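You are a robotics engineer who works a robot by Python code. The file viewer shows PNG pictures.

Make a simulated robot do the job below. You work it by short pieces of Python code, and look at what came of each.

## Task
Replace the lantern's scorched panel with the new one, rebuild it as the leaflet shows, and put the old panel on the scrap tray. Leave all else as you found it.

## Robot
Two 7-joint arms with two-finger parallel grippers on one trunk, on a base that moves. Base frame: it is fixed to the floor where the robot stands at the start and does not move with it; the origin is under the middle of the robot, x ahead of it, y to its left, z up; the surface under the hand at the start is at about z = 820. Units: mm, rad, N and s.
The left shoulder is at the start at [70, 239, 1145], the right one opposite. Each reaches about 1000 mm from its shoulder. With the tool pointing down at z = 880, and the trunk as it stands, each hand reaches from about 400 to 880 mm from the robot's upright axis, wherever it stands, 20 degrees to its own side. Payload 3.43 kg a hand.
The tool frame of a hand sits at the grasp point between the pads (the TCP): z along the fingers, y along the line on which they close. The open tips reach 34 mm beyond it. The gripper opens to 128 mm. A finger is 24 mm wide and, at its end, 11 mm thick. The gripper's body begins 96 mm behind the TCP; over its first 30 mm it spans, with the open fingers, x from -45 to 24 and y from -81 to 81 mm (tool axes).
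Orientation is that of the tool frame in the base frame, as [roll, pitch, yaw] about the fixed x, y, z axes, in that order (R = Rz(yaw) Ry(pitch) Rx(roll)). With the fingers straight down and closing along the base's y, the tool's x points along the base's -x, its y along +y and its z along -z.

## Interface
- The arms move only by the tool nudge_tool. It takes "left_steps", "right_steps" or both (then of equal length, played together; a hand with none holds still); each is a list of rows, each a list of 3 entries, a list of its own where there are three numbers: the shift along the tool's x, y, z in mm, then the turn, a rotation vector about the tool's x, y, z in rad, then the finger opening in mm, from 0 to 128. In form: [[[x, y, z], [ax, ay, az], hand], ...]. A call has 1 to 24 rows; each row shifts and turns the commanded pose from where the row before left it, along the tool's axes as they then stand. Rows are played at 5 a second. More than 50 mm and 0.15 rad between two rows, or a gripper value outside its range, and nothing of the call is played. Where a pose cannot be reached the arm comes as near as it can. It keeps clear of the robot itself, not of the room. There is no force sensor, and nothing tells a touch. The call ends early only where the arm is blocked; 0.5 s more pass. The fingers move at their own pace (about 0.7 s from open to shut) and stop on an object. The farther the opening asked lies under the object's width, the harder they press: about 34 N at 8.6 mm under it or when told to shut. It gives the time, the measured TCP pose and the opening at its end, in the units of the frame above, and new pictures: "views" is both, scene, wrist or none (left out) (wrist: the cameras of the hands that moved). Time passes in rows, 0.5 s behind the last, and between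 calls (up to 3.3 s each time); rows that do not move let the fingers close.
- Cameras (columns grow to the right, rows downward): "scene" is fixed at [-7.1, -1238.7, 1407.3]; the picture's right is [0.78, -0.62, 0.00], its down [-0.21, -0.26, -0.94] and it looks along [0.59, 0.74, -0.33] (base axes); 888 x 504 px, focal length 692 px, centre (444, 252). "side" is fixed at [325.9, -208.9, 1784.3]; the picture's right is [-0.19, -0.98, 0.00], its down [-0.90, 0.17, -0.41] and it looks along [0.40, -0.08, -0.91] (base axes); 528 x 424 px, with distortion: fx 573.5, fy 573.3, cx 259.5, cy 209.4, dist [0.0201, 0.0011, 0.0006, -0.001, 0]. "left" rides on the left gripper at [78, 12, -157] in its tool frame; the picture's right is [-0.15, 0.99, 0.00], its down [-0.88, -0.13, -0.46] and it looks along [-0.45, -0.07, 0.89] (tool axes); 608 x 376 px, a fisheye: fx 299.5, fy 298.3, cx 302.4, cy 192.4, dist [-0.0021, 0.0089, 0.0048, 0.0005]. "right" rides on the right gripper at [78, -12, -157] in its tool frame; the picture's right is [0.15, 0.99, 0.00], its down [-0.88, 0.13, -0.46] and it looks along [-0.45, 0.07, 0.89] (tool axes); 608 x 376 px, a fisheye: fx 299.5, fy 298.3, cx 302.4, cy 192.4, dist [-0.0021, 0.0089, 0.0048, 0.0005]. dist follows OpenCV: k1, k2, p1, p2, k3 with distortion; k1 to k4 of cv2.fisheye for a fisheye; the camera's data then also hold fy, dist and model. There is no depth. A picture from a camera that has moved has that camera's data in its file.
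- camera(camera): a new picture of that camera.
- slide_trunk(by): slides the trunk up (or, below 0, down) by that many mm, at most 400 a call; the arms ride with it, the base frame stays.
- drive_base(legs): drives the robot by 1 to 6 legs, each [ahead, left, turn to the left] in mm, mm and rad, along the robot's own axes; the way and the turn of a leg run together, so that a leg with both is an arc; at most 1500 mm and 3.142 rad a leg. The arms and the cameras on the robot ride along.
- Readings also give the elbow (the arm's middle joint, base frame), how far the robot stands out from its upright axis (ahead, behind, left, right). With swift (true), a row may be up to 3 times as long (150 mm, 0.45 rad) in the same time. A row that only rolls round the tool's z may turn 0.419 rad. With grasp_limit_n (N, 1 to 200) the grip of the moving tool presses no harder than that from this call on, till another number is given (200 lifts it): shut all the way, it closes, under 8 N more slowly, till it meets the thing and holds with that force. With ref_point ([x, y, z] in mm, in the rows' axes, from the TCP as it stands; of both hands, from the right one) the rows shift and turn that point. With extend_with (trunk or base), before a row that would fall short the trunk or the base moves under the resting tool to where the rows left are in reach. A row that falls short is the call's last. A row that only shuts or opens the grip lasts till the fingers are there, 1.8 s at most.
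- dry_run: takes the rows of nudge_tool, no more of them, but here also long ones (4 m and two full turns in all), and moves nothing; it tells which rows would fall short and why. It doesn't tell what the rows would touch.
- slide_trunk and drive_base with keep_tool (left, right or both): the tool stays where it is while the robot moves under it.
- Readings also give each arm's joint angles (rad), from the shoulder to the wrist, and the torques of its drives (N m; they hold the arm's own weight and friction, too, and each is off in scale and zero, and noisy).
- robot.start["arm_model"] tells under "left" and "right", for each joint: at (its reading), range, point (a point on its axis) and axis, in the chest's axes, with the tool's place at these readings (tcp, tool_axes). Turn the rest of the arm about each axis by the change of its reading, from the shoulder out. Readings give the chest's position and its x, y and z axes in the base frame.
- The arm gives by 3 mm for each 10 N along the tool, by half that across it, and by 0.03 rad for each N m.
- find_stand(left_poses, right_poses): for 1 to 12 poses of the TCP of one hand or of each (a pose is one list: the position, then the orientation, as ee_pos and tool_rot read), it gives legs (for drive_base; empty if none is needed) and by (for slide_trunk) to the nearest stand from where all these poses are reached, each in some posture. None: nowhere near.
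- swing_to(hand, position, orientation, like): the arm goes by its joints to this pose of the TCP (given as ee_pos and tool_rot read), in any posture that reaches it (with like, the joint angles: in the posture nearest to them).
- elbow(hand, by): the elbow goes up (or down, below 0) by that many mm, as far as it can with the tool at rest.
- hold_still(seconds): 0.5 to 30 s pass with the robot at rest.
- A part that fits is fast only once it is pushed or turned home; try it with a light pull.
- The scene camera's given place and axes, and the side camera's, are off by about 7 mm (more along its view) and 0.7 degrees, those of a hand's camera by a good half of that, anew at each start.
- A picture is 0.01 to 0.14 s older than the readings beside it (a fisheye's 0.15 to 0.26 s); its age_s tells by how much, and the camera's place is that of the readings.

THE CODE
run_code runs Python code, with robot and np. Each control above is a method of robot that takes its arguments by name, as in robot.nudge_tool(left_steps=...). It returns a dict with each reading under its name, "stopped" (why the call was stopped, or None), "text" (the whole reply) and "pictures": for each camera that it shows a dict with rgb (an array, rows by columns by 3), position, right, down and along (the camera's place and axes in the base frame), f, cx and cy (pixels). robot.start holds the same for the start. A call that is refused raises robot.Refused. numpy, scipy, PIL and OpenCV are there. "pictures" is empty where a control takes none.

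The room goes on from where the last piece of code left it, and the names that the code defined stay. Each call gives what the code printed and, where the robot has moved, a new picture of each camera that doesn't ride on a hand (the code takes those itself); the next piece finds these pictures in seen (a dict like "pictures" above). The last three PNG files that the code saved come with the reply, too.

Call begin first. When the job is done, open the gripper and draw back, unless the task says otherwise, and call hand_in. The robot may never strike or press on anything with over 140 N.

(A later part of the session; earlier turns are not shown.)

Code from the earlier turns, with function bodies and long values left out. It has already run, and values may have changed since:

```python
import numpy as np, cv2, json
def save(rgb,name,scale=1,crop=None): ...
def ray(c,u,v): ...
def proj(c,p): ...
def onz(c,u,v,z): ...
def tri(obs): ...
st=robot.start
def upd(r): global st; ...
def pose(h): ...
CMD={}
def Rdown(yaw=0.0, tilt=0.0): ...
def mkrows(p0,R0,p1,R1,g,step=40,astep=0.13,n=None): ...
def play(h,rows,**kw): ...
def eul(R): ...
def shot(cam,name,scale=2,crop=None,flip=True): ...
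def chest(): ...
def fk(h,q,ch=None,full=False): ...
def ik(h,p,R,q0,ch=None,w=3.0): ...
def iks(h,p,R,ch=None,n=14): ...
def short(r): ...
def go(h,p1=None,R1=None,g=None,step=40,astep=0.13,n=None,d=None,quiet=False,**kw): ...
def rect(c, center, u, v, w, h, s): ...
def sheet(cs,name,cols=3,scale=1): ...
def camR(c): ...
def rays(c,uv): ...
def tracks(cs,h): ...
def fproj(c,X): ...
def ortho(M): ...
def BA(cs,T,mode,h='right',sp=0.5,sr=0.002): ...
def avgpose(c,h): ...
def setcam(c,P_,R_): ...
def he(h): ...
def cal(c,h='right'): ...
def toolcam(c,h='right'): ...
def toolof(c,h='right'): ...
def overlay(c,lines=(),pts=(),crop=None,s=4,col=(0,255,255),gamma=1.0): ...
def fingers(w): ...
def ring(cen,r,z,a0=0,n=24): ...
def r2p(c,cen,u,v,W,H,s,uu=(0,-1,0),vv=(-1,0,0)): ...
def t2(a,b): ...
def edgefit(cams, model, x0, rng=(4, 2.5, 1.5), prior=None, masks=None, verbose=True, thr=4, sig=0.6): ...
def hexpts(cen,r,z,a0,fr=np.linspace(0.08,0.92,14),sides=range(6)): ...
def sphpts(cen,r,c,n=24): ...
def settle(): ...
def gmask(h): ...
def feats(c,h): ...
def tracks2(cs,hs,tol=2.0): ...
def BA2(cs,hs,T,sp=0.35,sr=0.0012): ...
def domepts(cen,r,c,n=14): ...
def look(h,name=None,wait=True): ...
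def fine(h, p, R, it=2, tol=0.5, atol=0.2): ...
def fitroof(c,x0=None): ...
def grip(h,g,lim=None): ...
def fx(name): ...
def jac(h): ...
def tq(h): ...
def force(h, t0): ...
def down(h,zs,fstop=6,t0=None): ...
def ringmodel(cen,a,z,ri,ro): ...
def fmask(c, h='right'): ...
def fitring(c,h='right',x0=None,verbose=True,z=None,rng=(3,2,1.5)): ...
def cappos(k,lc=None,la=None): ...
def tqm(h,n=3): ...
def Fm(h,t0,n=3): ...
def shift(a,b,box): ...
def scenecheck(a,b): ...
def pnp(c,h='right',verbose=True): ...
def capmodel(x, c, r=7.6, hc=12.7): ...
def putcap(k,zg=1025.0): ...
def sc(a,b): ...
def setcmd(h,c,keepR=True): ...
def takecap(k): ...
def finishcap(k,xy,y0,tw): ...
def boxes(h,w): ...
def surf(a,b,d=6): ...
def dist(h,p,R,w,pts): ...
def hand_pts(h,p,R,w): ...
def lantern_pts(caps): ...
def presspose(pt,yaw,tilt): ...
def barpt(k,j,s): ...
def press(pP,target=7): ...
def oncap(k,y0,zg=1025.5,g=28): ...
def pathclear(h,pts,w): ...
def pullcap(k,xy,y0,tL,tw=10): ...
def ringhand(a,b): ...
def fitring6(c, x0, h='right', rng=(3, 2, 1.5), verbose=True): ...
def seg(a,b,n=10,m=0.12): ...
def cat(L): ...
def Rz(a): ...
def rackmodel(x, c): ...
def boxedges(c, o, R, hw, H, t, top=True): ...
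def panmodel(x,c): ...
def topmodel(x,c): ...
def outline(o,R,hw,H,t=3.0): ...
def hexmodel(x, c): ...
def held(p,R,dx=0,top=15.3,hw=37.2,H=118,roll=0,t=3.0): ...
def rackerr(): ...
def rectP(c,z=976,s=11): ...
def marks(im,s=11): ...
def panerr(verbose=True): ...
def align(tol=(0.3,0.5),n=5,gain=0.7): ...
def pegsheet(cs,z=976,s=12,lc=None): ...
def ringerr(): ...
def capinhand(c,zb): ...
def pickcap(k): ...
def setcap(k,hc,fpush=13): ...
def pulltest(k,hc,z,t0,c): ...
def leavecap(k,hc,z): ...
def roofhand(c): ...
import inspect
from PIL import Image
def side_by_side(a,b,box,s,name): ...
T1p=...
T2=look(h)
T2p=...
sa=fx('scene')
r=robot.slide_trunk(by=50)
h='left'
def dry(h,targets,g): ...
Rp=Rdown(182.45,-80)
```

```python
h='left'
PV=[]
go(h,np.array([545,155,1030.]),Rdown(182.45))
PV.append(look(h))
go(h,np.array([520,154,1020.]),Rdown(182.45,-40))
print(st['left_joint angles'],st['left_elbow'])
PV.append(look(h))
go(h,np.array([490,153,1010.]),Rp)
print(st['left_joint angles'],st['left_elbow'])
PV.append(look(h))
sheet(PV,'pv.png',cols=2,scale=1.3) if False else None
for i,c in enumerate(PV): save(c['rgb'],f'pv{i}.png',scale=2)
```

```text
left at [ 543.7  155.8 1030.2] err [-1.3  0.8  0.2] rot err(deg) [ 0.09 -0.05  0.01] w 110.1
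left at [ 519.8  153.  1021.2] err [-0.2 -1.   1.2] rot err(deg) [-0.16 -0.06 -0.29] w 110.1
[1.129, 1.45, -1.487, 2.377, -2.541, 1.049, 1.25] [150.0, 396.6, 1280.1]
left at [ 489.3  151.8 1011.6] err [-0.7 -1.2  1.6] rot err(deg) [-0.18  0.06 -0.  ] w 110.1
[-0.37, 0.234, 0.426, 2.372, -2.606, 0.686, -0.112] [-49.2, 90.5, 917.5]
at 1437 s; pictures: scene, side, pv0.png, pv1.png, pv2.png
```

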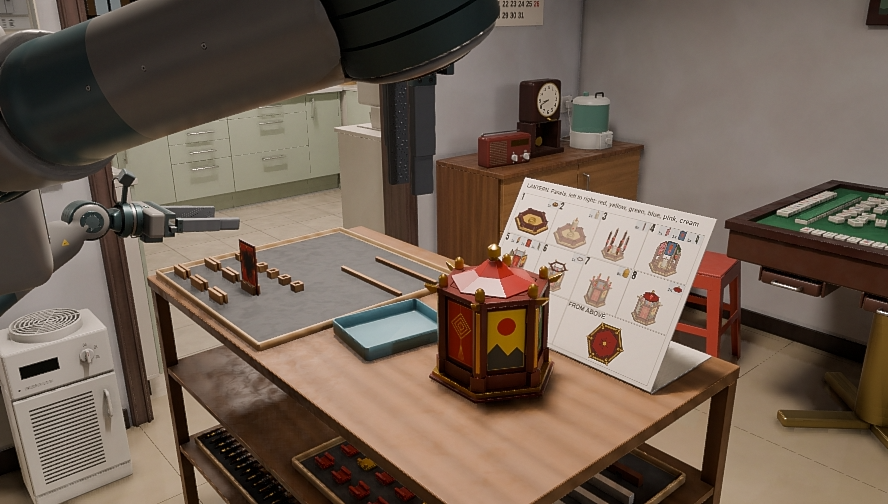

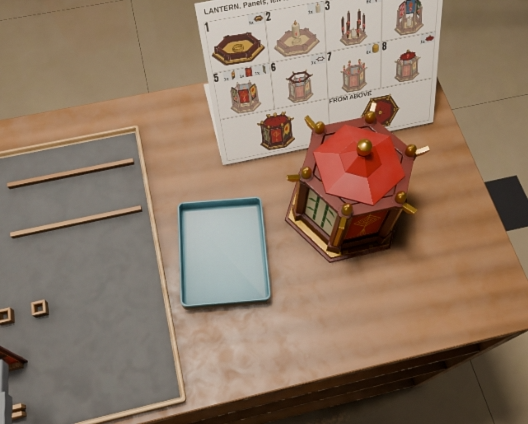

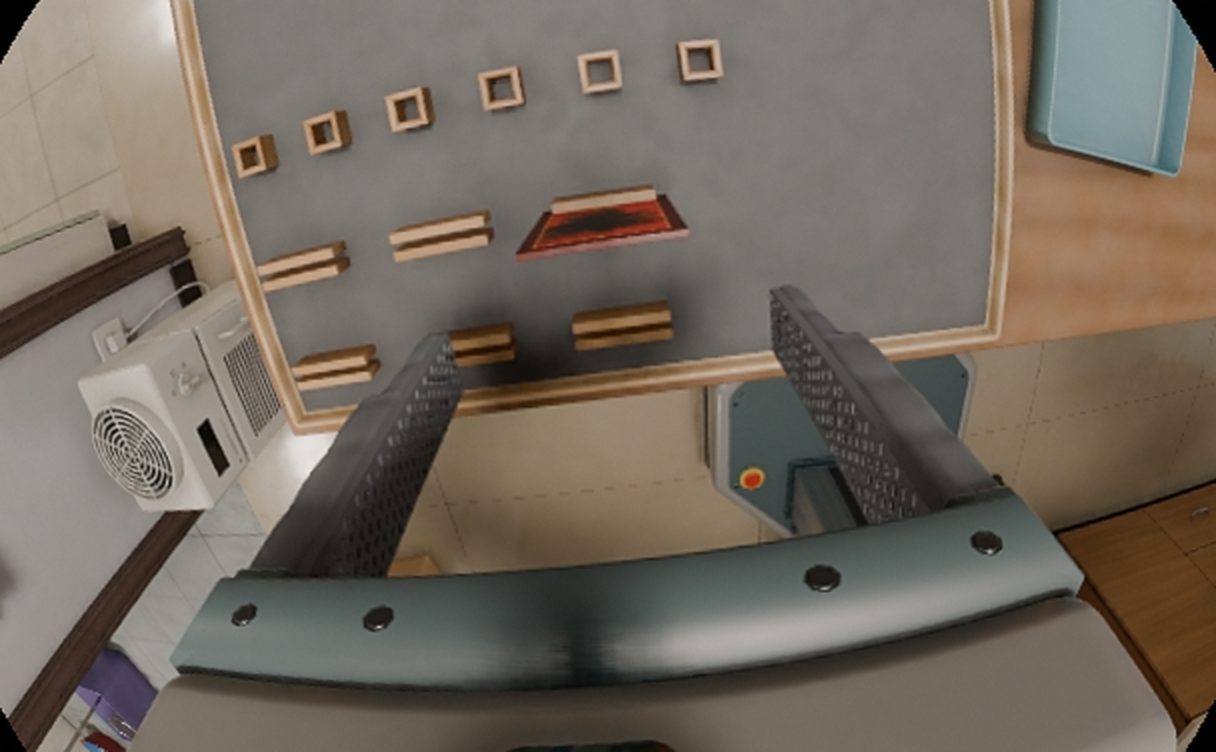

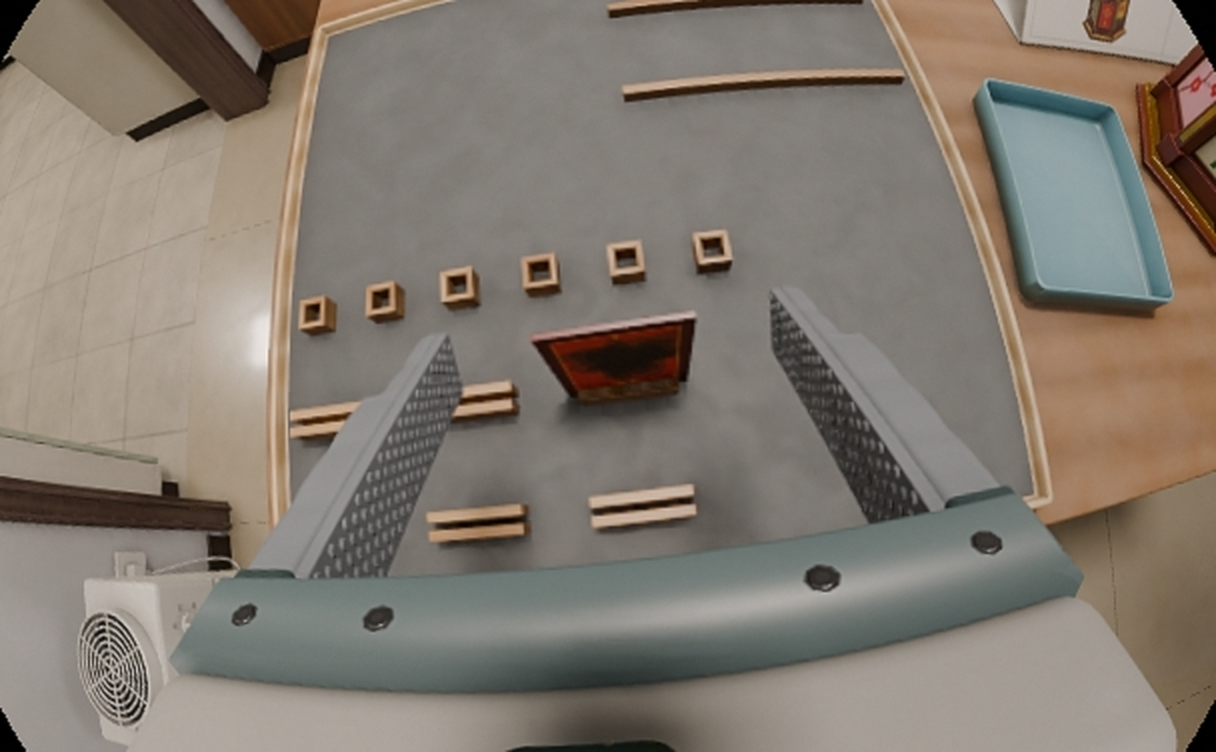

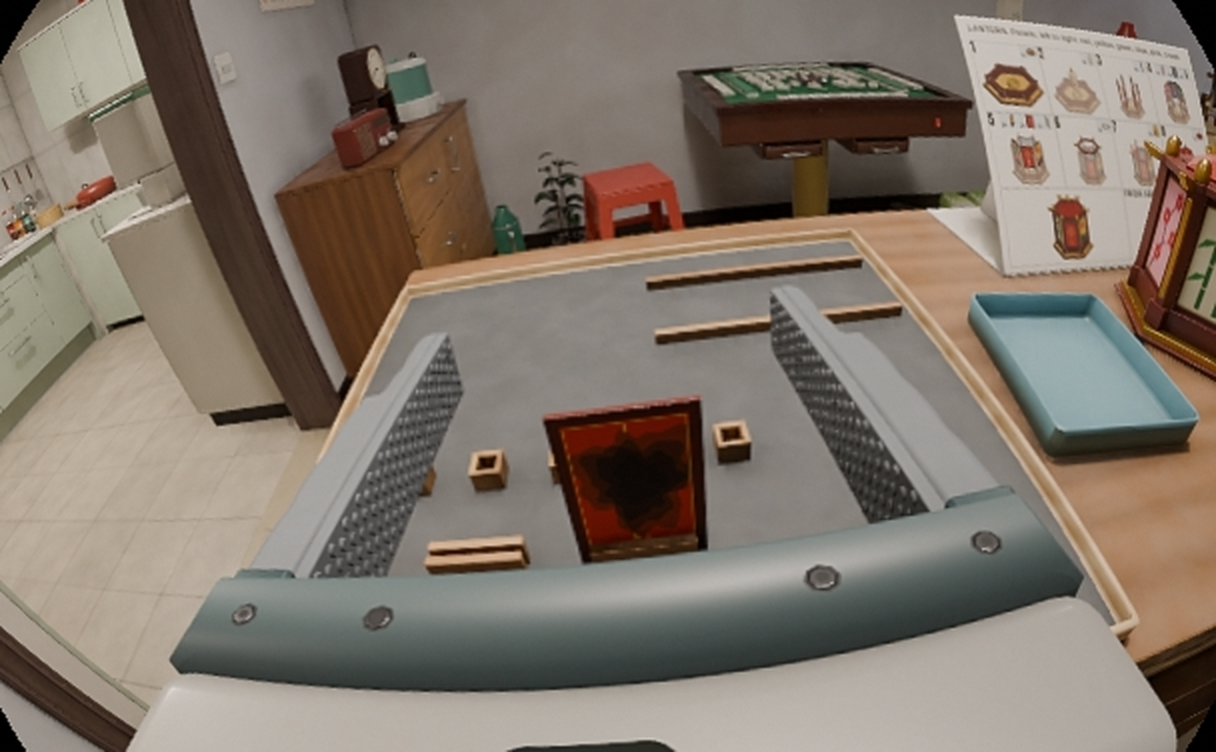

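```python
A=tri([(PV[0],517/2,257/2),(PV[1],532/2,339/2),(PV[2],544/2,418/2)]); B=tri([(PV[0],689/2,233/2),(PV[1],696/2,315/2),(PV[2],700/2,399/2)])
print(A,B)
h='left'
go(h,np.array([490,153,950.]),Rp,step=20)
print(st['left_joint angles'],st['left_elbow'])
PV.append(look(h))
save(PV[-1]['rgb'],'pv3.png',scale=2)
import types
print(outline.__doc__, held.__doc__)
o=outline(np.array([561.45,156.3,822.5]),np.eye(3),37.2,118); print(type(o), np.array(o).shape if not isinstance(o,tuple) else [np.shape(x) for x in o])
```

```text
(array([563.37, 193.61, 939.75]), [array([-0.3,  0.4]), array([-0.2, -0.4]), array([0.5, 0.2])]) (array([566.69, 120.08, 939.76]), [array([-0.1, -0. ]), array([-0.4,  0.1]), array([ 0.4, -0.1])])
left at [489.7 152.  950.6] err [-0.3 -1.   0.6] rot err(deg) [-0.22  0.18 -0.  ] w 110.1
[-0.408, 0.185, 0.391, 2.229, -2.51, 0.513, -0.286] [-66.9, 67.4, 917.8]
None None
<class 'list'> (2, 5, 3)
at 1439 s; pictures: scene, side, pv3.png
```

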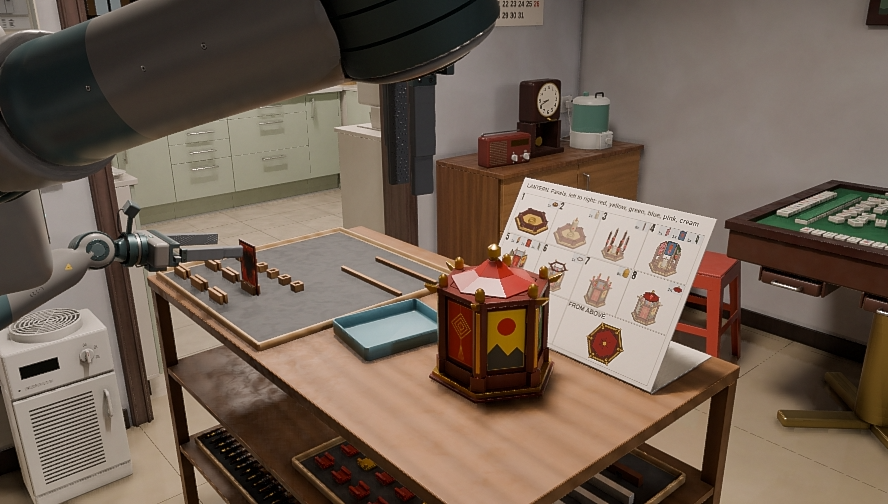

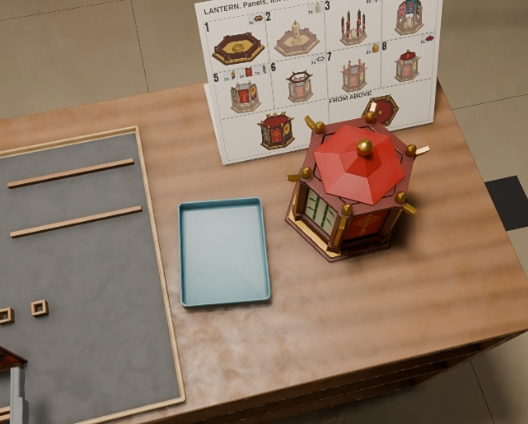

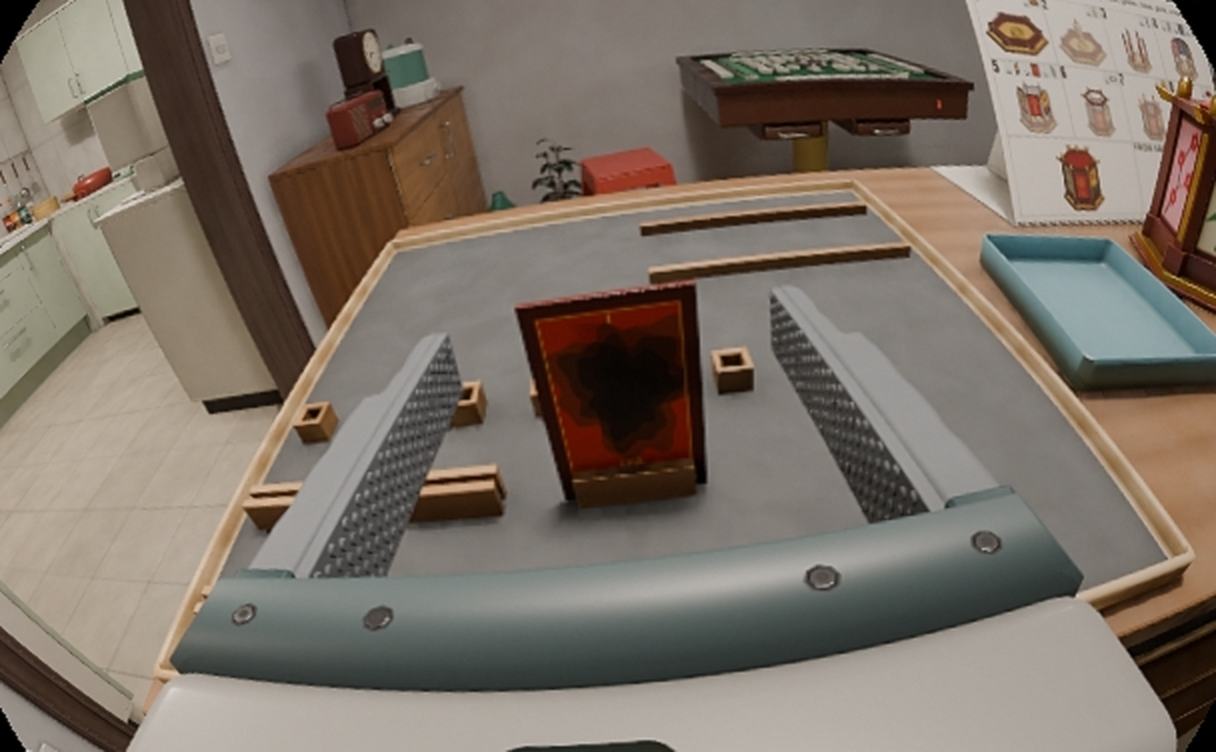

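```python
c=PV[-1]
p,R=toolof(c,'left')
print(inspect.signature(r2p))
import scipy.optimize as so
def on_plane_tool(c,u,v,y):
    f=lambda a: proj(c,p+R@np.array([a[0],y,a[1]])).ravel()[:2]-np.array([u,v])
    return so.least_squares(f,[0,20]).x
for u,v,y in [(771,292,55),(772,352,55),(448,335,-55),(463,385,-55),(870,520,55),(925,505,55),(385,575,-55),(315,575,-55)]:
    print((u,v),on_plane_tool(c,u/2,v/2,y))
L=[]
for y in (55,-55):
    L.append(np.array([p+R@np.array([x,y,z]) for x,z in [(12,-40),(12,34),(-12,34),(-12,-40)]]))
im=overlay(c,lines=L,crop=(170,120,460,290),s=5)
print(type(im))
if im is not None:
    (im if hasattr(im,'save') else Image.fromarray(im)).save('ov.png')
```

```text
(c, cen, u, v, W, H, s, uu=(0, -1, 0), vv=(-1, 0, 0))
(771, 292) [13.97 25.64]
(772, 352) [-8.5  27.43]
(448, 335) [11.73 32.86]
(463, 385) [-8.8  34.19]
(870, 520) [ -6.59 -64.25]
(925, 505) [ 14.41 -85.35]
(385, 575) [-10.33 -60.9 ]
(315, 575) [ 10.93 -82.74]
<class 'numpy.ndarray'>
at 1439 s; pictures: ov.png
```

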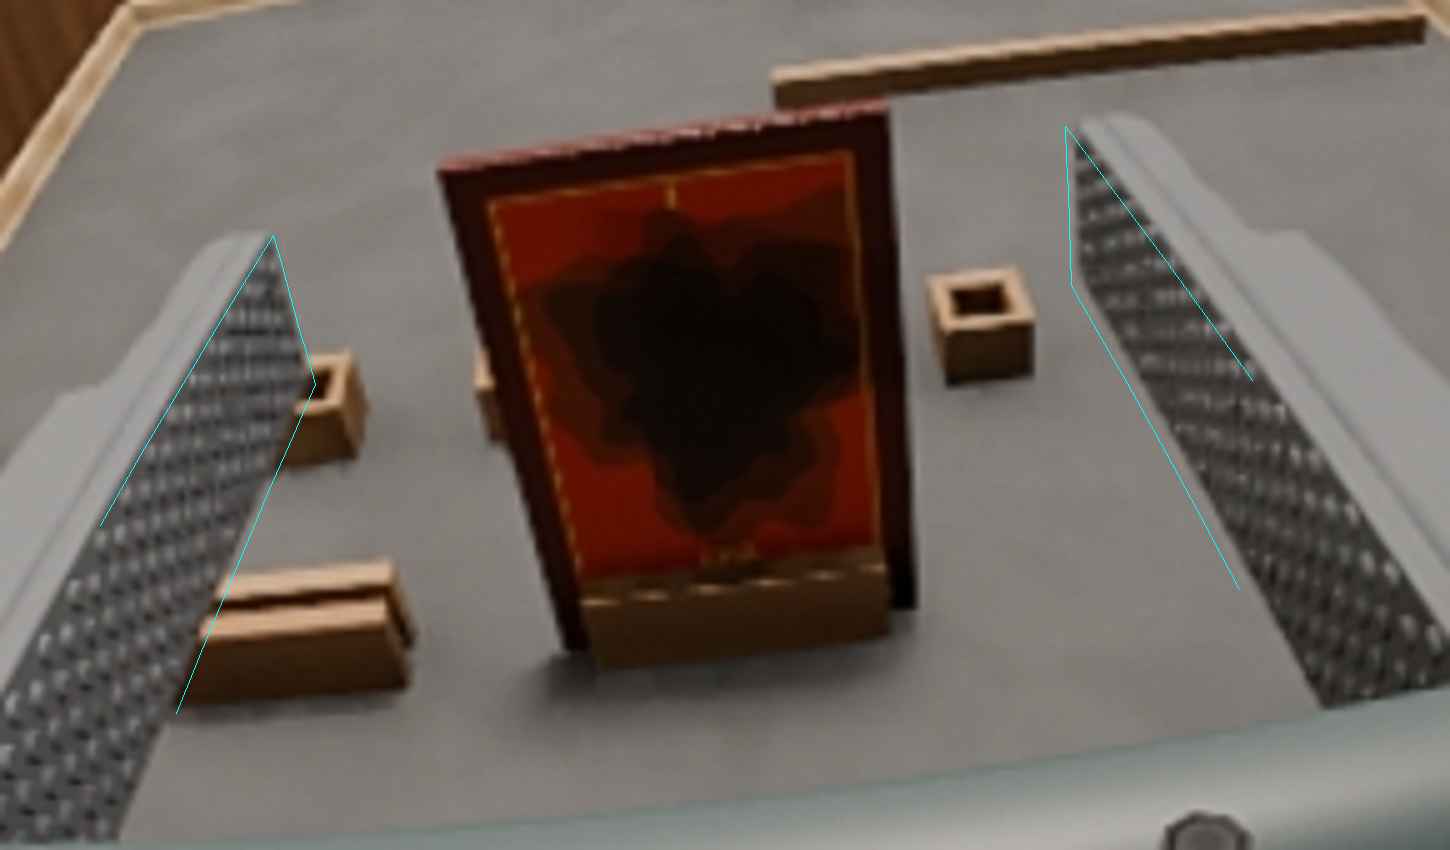

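```python
h='left'
Rp=Rdown(182.55,-80)
G=np.array([563.6,156.7,893.]); pg=G-27*Rp[:,2]; print(pg)
go(h,pg-35*Rp[:,2],Rp,step=15,g=96)
print(st['left_joint angles'],st['left_elbow'])
PV.append(look(h))
go(h,pg,Rp,step=8)
c=look(h); PV.append(c)
print(pose(h)[0])
def panel_lines(cen,Rm,hw=37.2,H=117.5,t=3):
    # Rm columns: normal, width, up ; cen = centre
    out=[]
    for s in (-1,1):
        out.append(np.array([cen+Rm@np.array([s*t/2,a*hw,b*H/2]) for a,b in [(-1,-1),(1,-1),(1,1),(-1,1),(-1,-1)]]))
    return out
from scipy.spatial.transform import Rotation as Rot
Rm0=Rz(2.55)@Rot.from_euler('y',1.7,degrees=True).as_matrix()
cen0=np.array([563.25,156.6,881.2])
ims=[overlay(cc,lines=panel_lines(cen0,Rm0),crop=(190,40,440,300),s=3) for cc in PV[-2:]]
Image.fromarray(np.hstack(ims)).save('ov.png')
sa=fx('scene'); save(sa['rgb'],'a.png',scale=8,crop=(130,220,290,320))
```

```text
[537.04 155.52 897.69]
left at [501.3 152.7 904.6] err [-1.3  -1.28  0.83] rot err(deg) [-0.13  0.07 -0.05] w 96.2
[-0.401, 0.206, 0.33, 2.091, -2.471, 0.379, -0.353] [-59.9, 75.4, 916.0]
left at [538.1 154.3 899.7] err [ 1.06 -1.22  2.01] rot err(deg) [-0.16  0.06 -0.05] w 96.2
[538.1 154.5 899.7]
at 1443 s; pictures: scene, side, ov.png, a.png
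```

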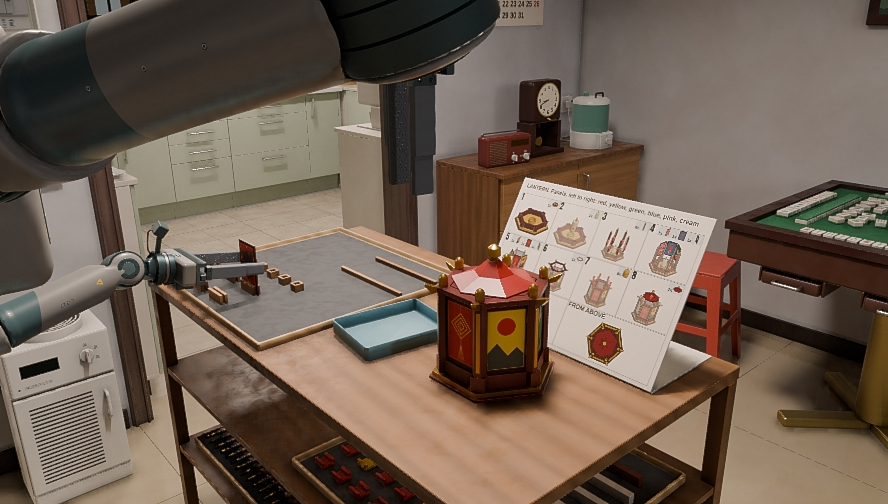

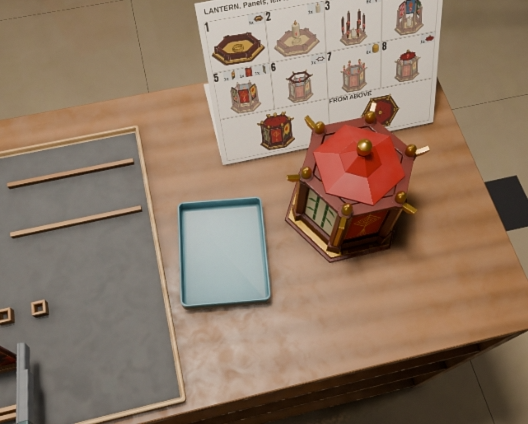

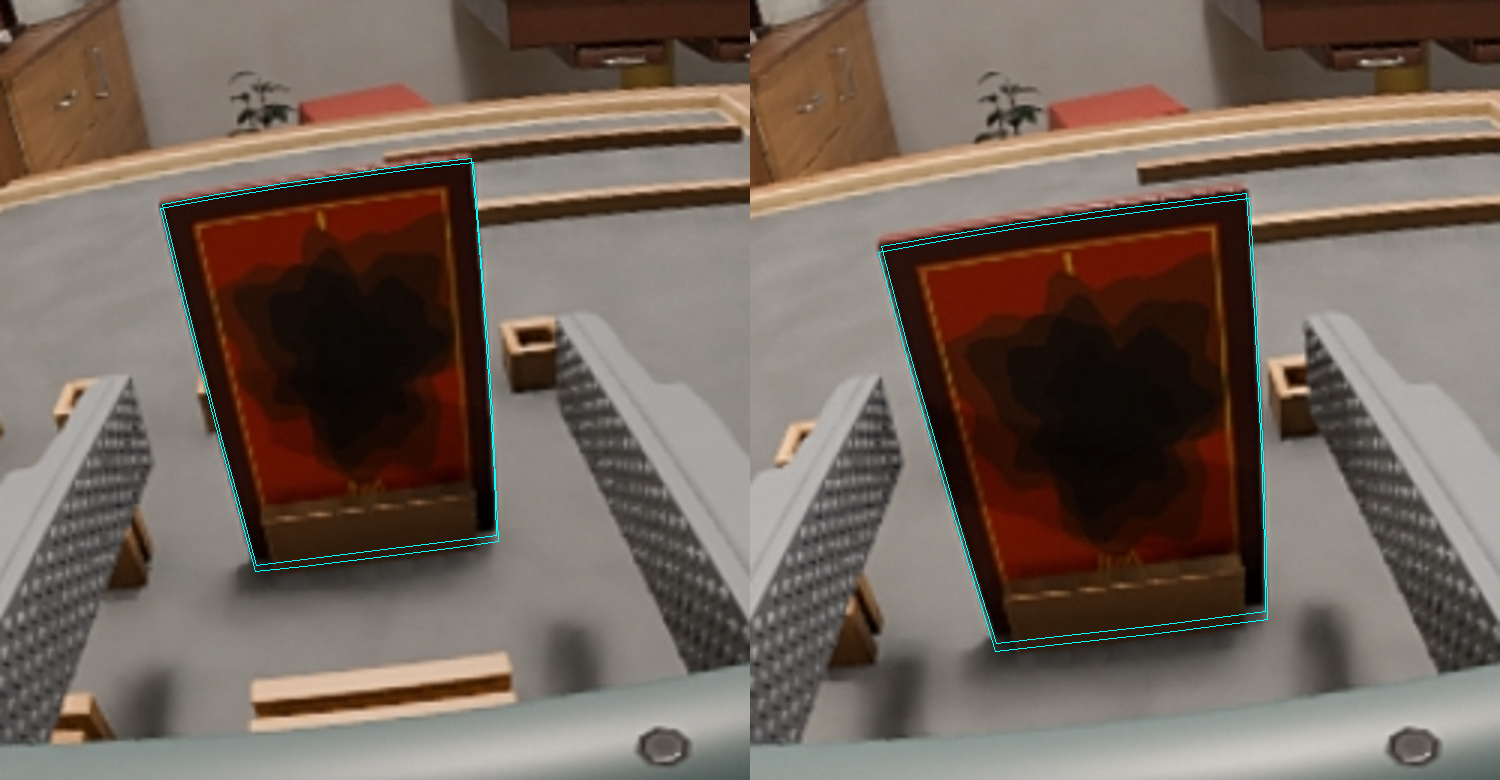

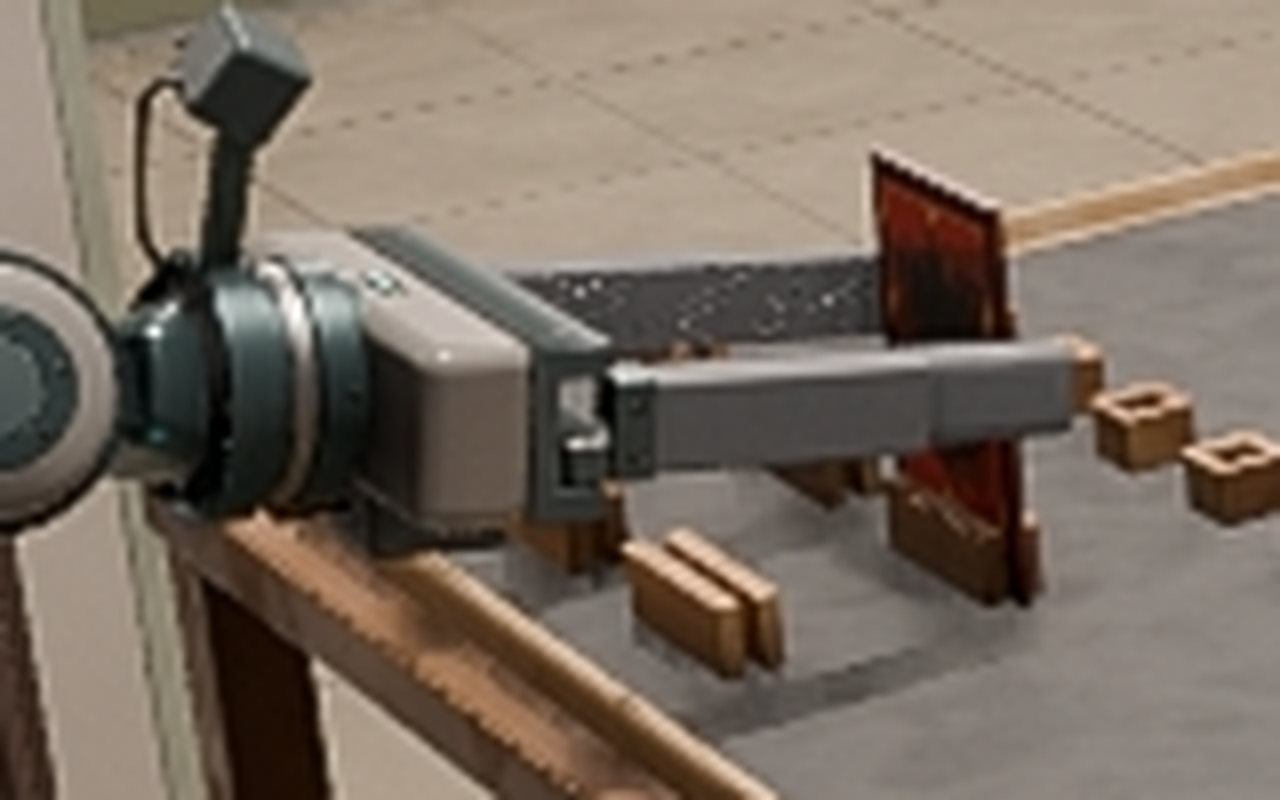

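```python
h='left'
p,R=CMD[h]
go(h,p+np.array([-0.4,1.0,0]),R,g=82)
grip(h,60,7)
r=robot.hold_still(seconds=0.5); upd(r); print(st['left_gripper_width'])
c=look(h); PV.append(c)
Image.fromarray(overlay(c,lines=panel_lines(cen0,Rm0),crop=(190,40,440,300),s=4)).save('ov.png')
```

```text
left at [536.5 155.4 897.8] err [-0.14 -1.12  0.11] rot err(deg) [-0.1   0.07 -0.11] w 82.2
grip left 73.7 [536.8 156.2 899. ]
73.7
at 1446 s; pictures: scene, side, ov.png
```

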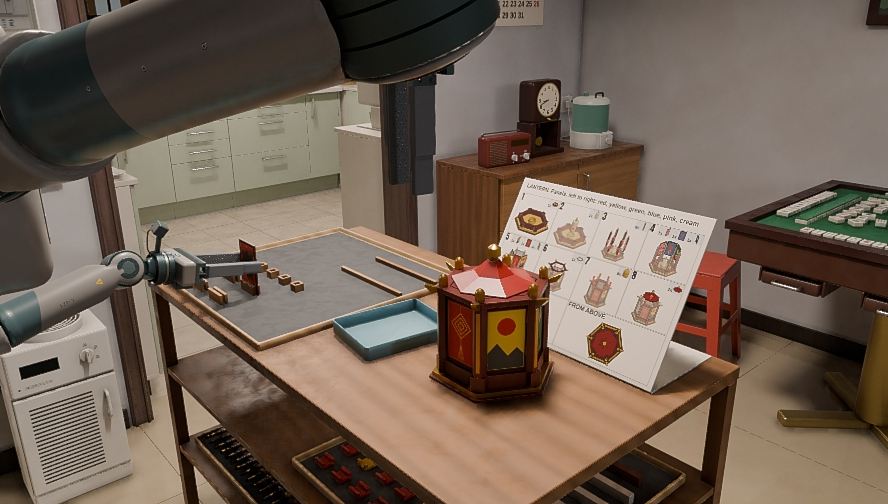

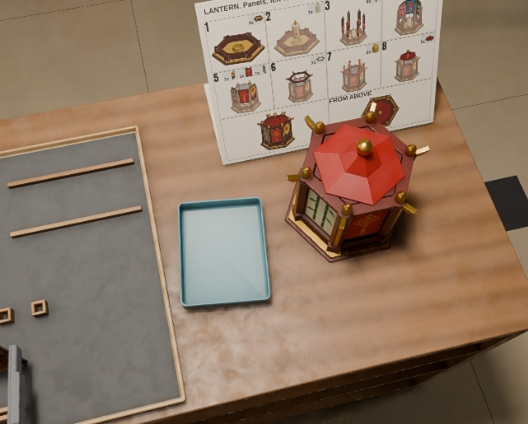

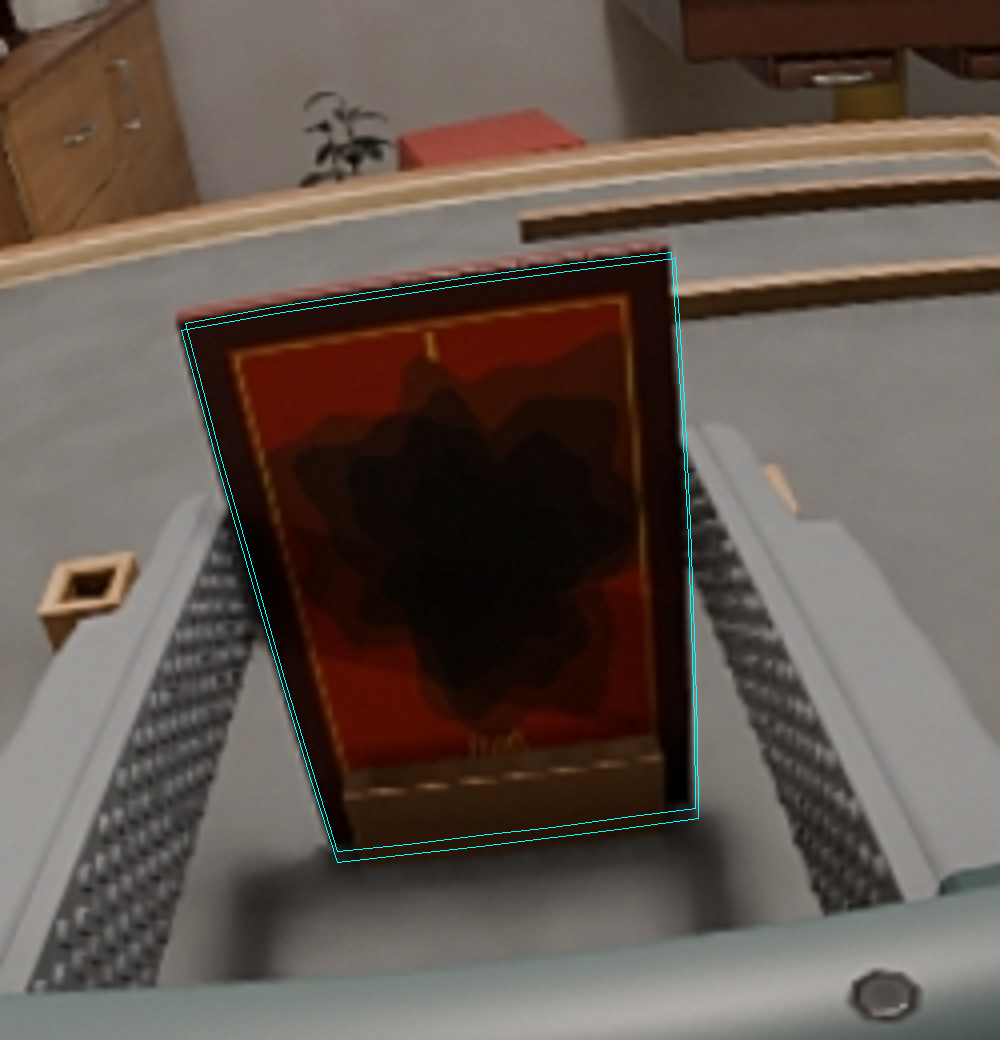

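```python
h='left'
grip(h,60,10)
c0=look(h); pG,RG=toolof(c0,h)
cenT=RG.T@(cen0+np.array([0,0,1.2])-pG); RmT=RG.T@Rm0
print(cenT,RmT)
up=Rm0[:,2]
p,R=CMD[h]
go(h,p+12*up,R,step=4)
c1=look(h)
go(h,p+40*up,R,step=7)
c2_=look(h)
def inhand(c):
    p,R=toolof(c,'left'); return overlay(c,lines=panel_lines(p+R@cenT,R@RmT),crop=(190,60,440,300),s=3)
Image.fromarray(np.hstack([inhand(c1),inhand(c2_)])).save('ov.png')
```

```text
grip left 73.7 [536.8 156.2 898.9]
[-11.87   1.13  28.8 ] [[ 0.15  0.    0.99]
 [-0.   -1.    0.  ]
 [ 0.99 -0.   -0.15]]
left at [536.7 154.7 909.6] err [-0.29 -1.83 -0.08] rot err(deg) [-0.01  0.47 -0.11] w 73.7
left at [536.9 155.5 938.1] err [-0.92 -1.07  0.43] rot err(deg) [-0.01  0.36  0.  ] w 73.7
at 1451 s; pictures: scene, side, ov.png
```

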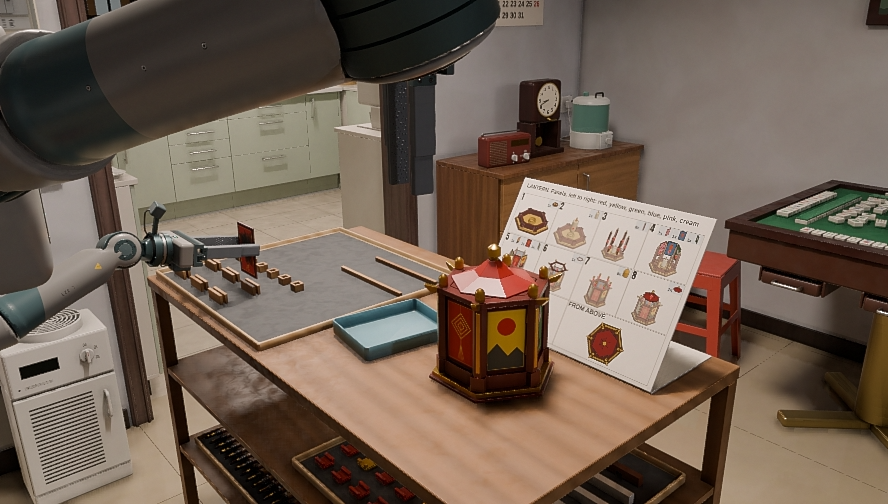

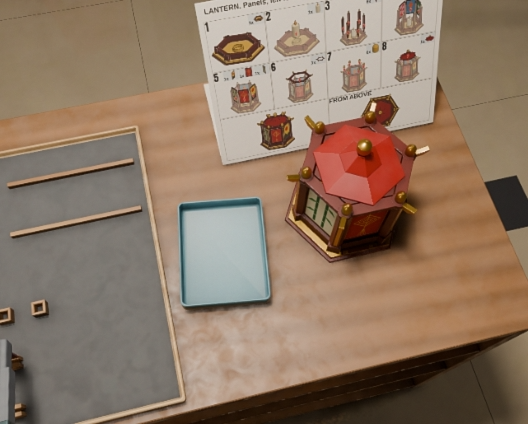

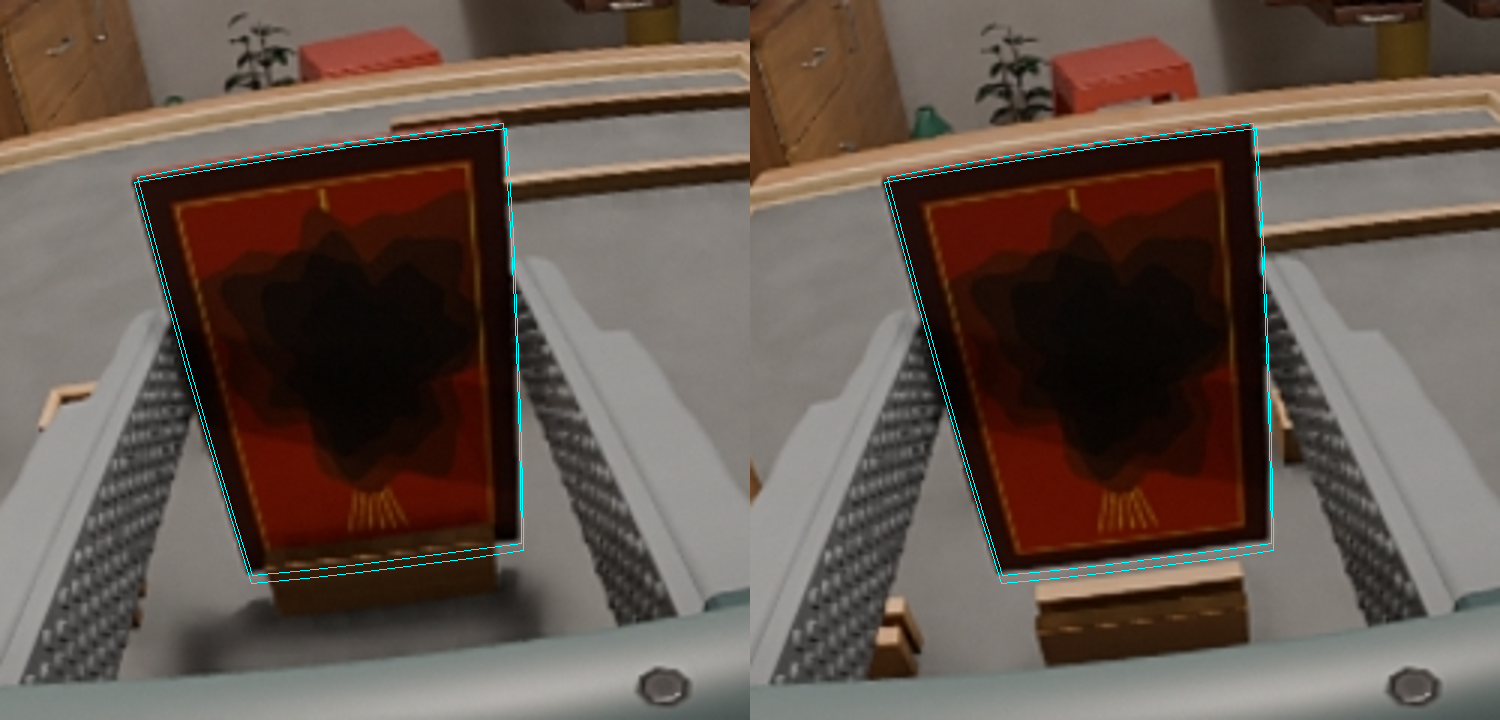

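```python
h='left'
for t in (8.5,-8.5): print(t, Rdown(178,t)@RmT[:,0])
p,R=CMD[h]
go(h,np.array([520,153,1010.]),R,step=20)
Rq=Rdown(178,8.5)
dry(h,[(np.array([560,130,1030.]),Rdown(182.45,-40)),(np.array([580,60,1030.]),Rdown(180,0)),(np.array([640,-200,1000.]),Rq),(np.array([675,-215,860.]),Rq)],60)
```

```text
8.5 [ 0.  0. -1.]
-8.5 [ 0.29 -0.01 -0.96]
left at [ 519.6  151.6 1011.3] err [-0.4 -1.4  1.3] rot err(deg) [ 0.09 -0.15 -0.  ] w 73.7
6 every row is in reach
at 1452 s; pictures: scene, side
```

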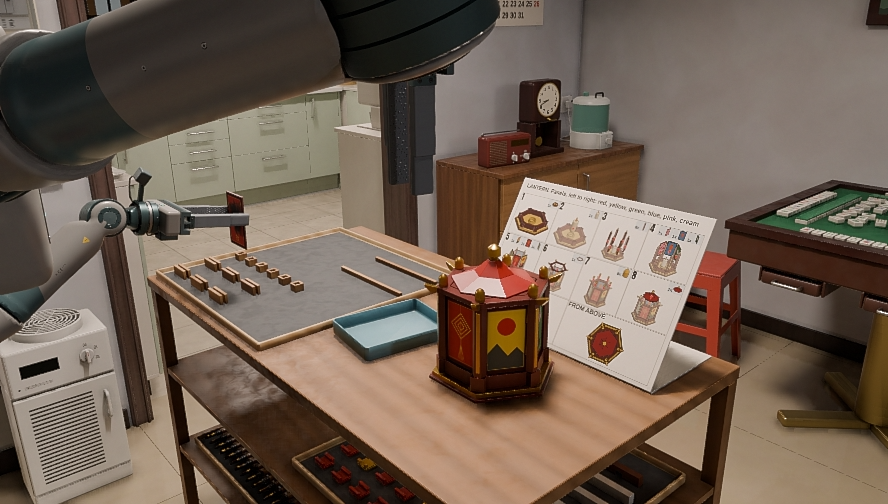

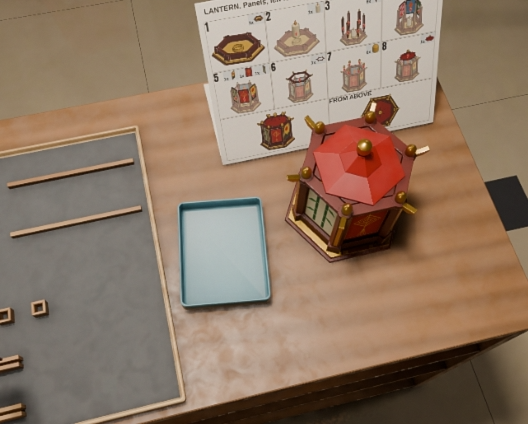

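```python
h='left'
go(h,np.array([560,130,1030.]),Rdown(182.45,-40),astep=0.06)
print(st['left_joint angles'],st['left_elbow'])
c1=look(h)
go(h,np.array([600,60,1020.]),Rdown(180,8.5),astep=0.06)
print(st['left_joint angles'],st['left_elbow'])
c2_=look(h)
Image.fromarray(np.hstack([inhand(c1),inhand(c2_)])).save('ov.png')
```

```text
left at [ 561.2  127.8 1029.2] err [ 1.2 -2.2 -0.8] rot err(deg) [-0.24 -0.06  0.09] w 73.7
[0.246, 0.459, 0.175, 2.314, -2.658, 1.859, 0.229] [195.7, 171.0, 949.1]
left at [ 598.9   58.4 1020.8] err [-1.1 -1.6  0.8] rot err(deg) [-0.15 -0.42 -0.09] w 73.7
[1.016, 0.744, -0.846, 1.672, -1.855, 2.011, 0.754] [367.1, 246.8, 1156.4]
at 1460 s; pictures: scene, side, ov.png
```

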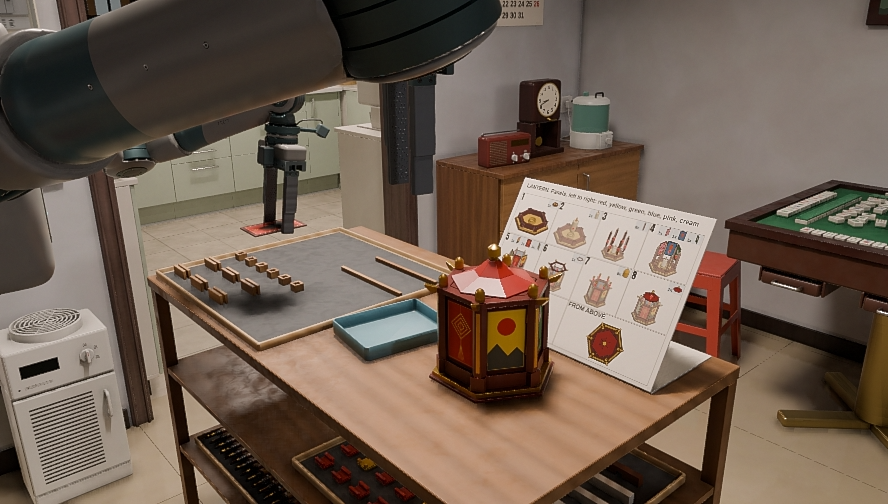

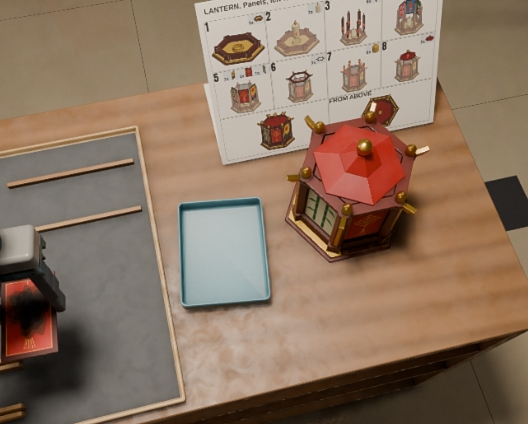

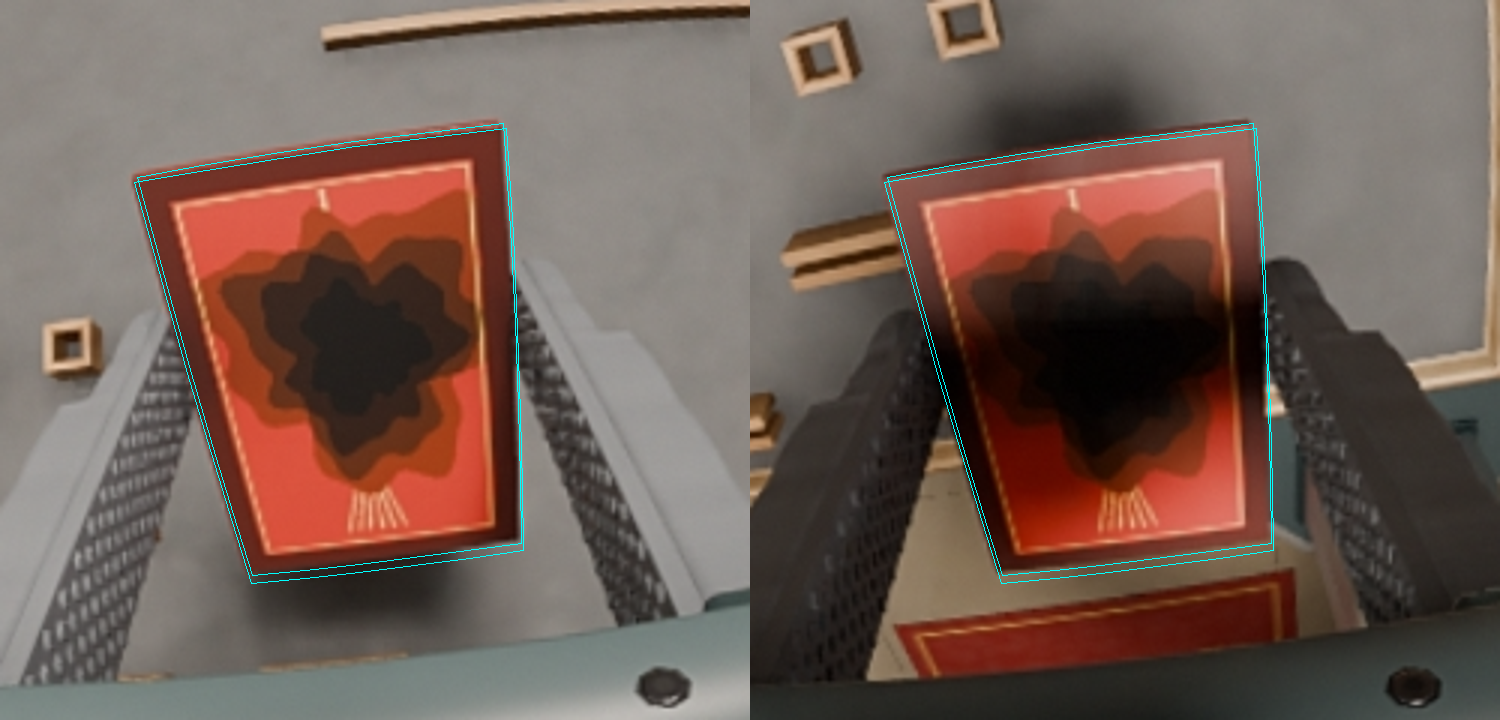

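```python
h='left'
Rq=Rdown(174.5,8.5)
TC=np.array([683.,-215.,828.])
pT=TC-Rq@cenT; print(pT)
# clearance of the hand to the lantern
hp=hand_pts(h,pT,Rq,90); hp=np.array(hp); print(hp.shape, hp[:,1].min())
dry(h,[(np.array([640,-120,1000.]),Rq),(np.array([pT[0],pT[1]+10,960.]),Rq),(np.array([pT[0],pT[1],900.]),Rq),(pT,Rq)],60)
go(h,np.array([640,-120,1000.]),Rq,step=30)
print(st['left_joint angles'],st['left_elbow'])
go(h,np.array([pT[0],pT[1]+15,950.]),Rq,step=20)
print(st['left_joint angles'],st['left_elbow'])
c=look(h)
try: cp=pnp(c,h)
except Exception as e: print(e); cp=c
tc=np.array([685.5,-219.,0]); Rt=Rz(-5.7)
def trayl(z,a,b): return np.array([tc+Rt@np.array([i*a,j*b,z]) for i,j in [(-1,-1),(1,-1),(1,1),(-1,1),(-1,-1)]])
p,R=toolof(cp,h)
Image.fromarray(overlay(cp,lines=panel_lines(p+R@cenT,R@RmT)+[trayl(849,95,75),trayl(823,92,72)],crop=(100,0,608,300),s=3)).save('ov.png')
```

```text
[ 699.03 -215.41  854.73]
(6690, 3) -300.09958305167663
4 every row is in reach
left at [ 641.  -124.7 1000.7] err [ 1.  -4.7  0.7] rot err(deg) [0.05 0.15 0.11] w 73.7
[1.304, 0.461, -1.332, 1.484, -1.703, 1.756, 0.911] [460.1, 136.5, 1215.0]
left at [ 698.  -203.4  950.9] err [-1.03 -2.99  0.9 ] rot err(deg) [-0.02  0.15  0.12] w 73.7
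[1.295, 0.199, -1.377, 1.073, -1.772, 1.665, 0.766] [483.8, 28.8, 1202.1]
pnp n 14 med 0.45 corr [-0.42  0.25  0.12  0.06  0.1   0.84] sd [0.38 0.41 0.45] tool [ 698.23 -202.9   951.41]
at 1464 s; pictures: scene, side, ov.png
```

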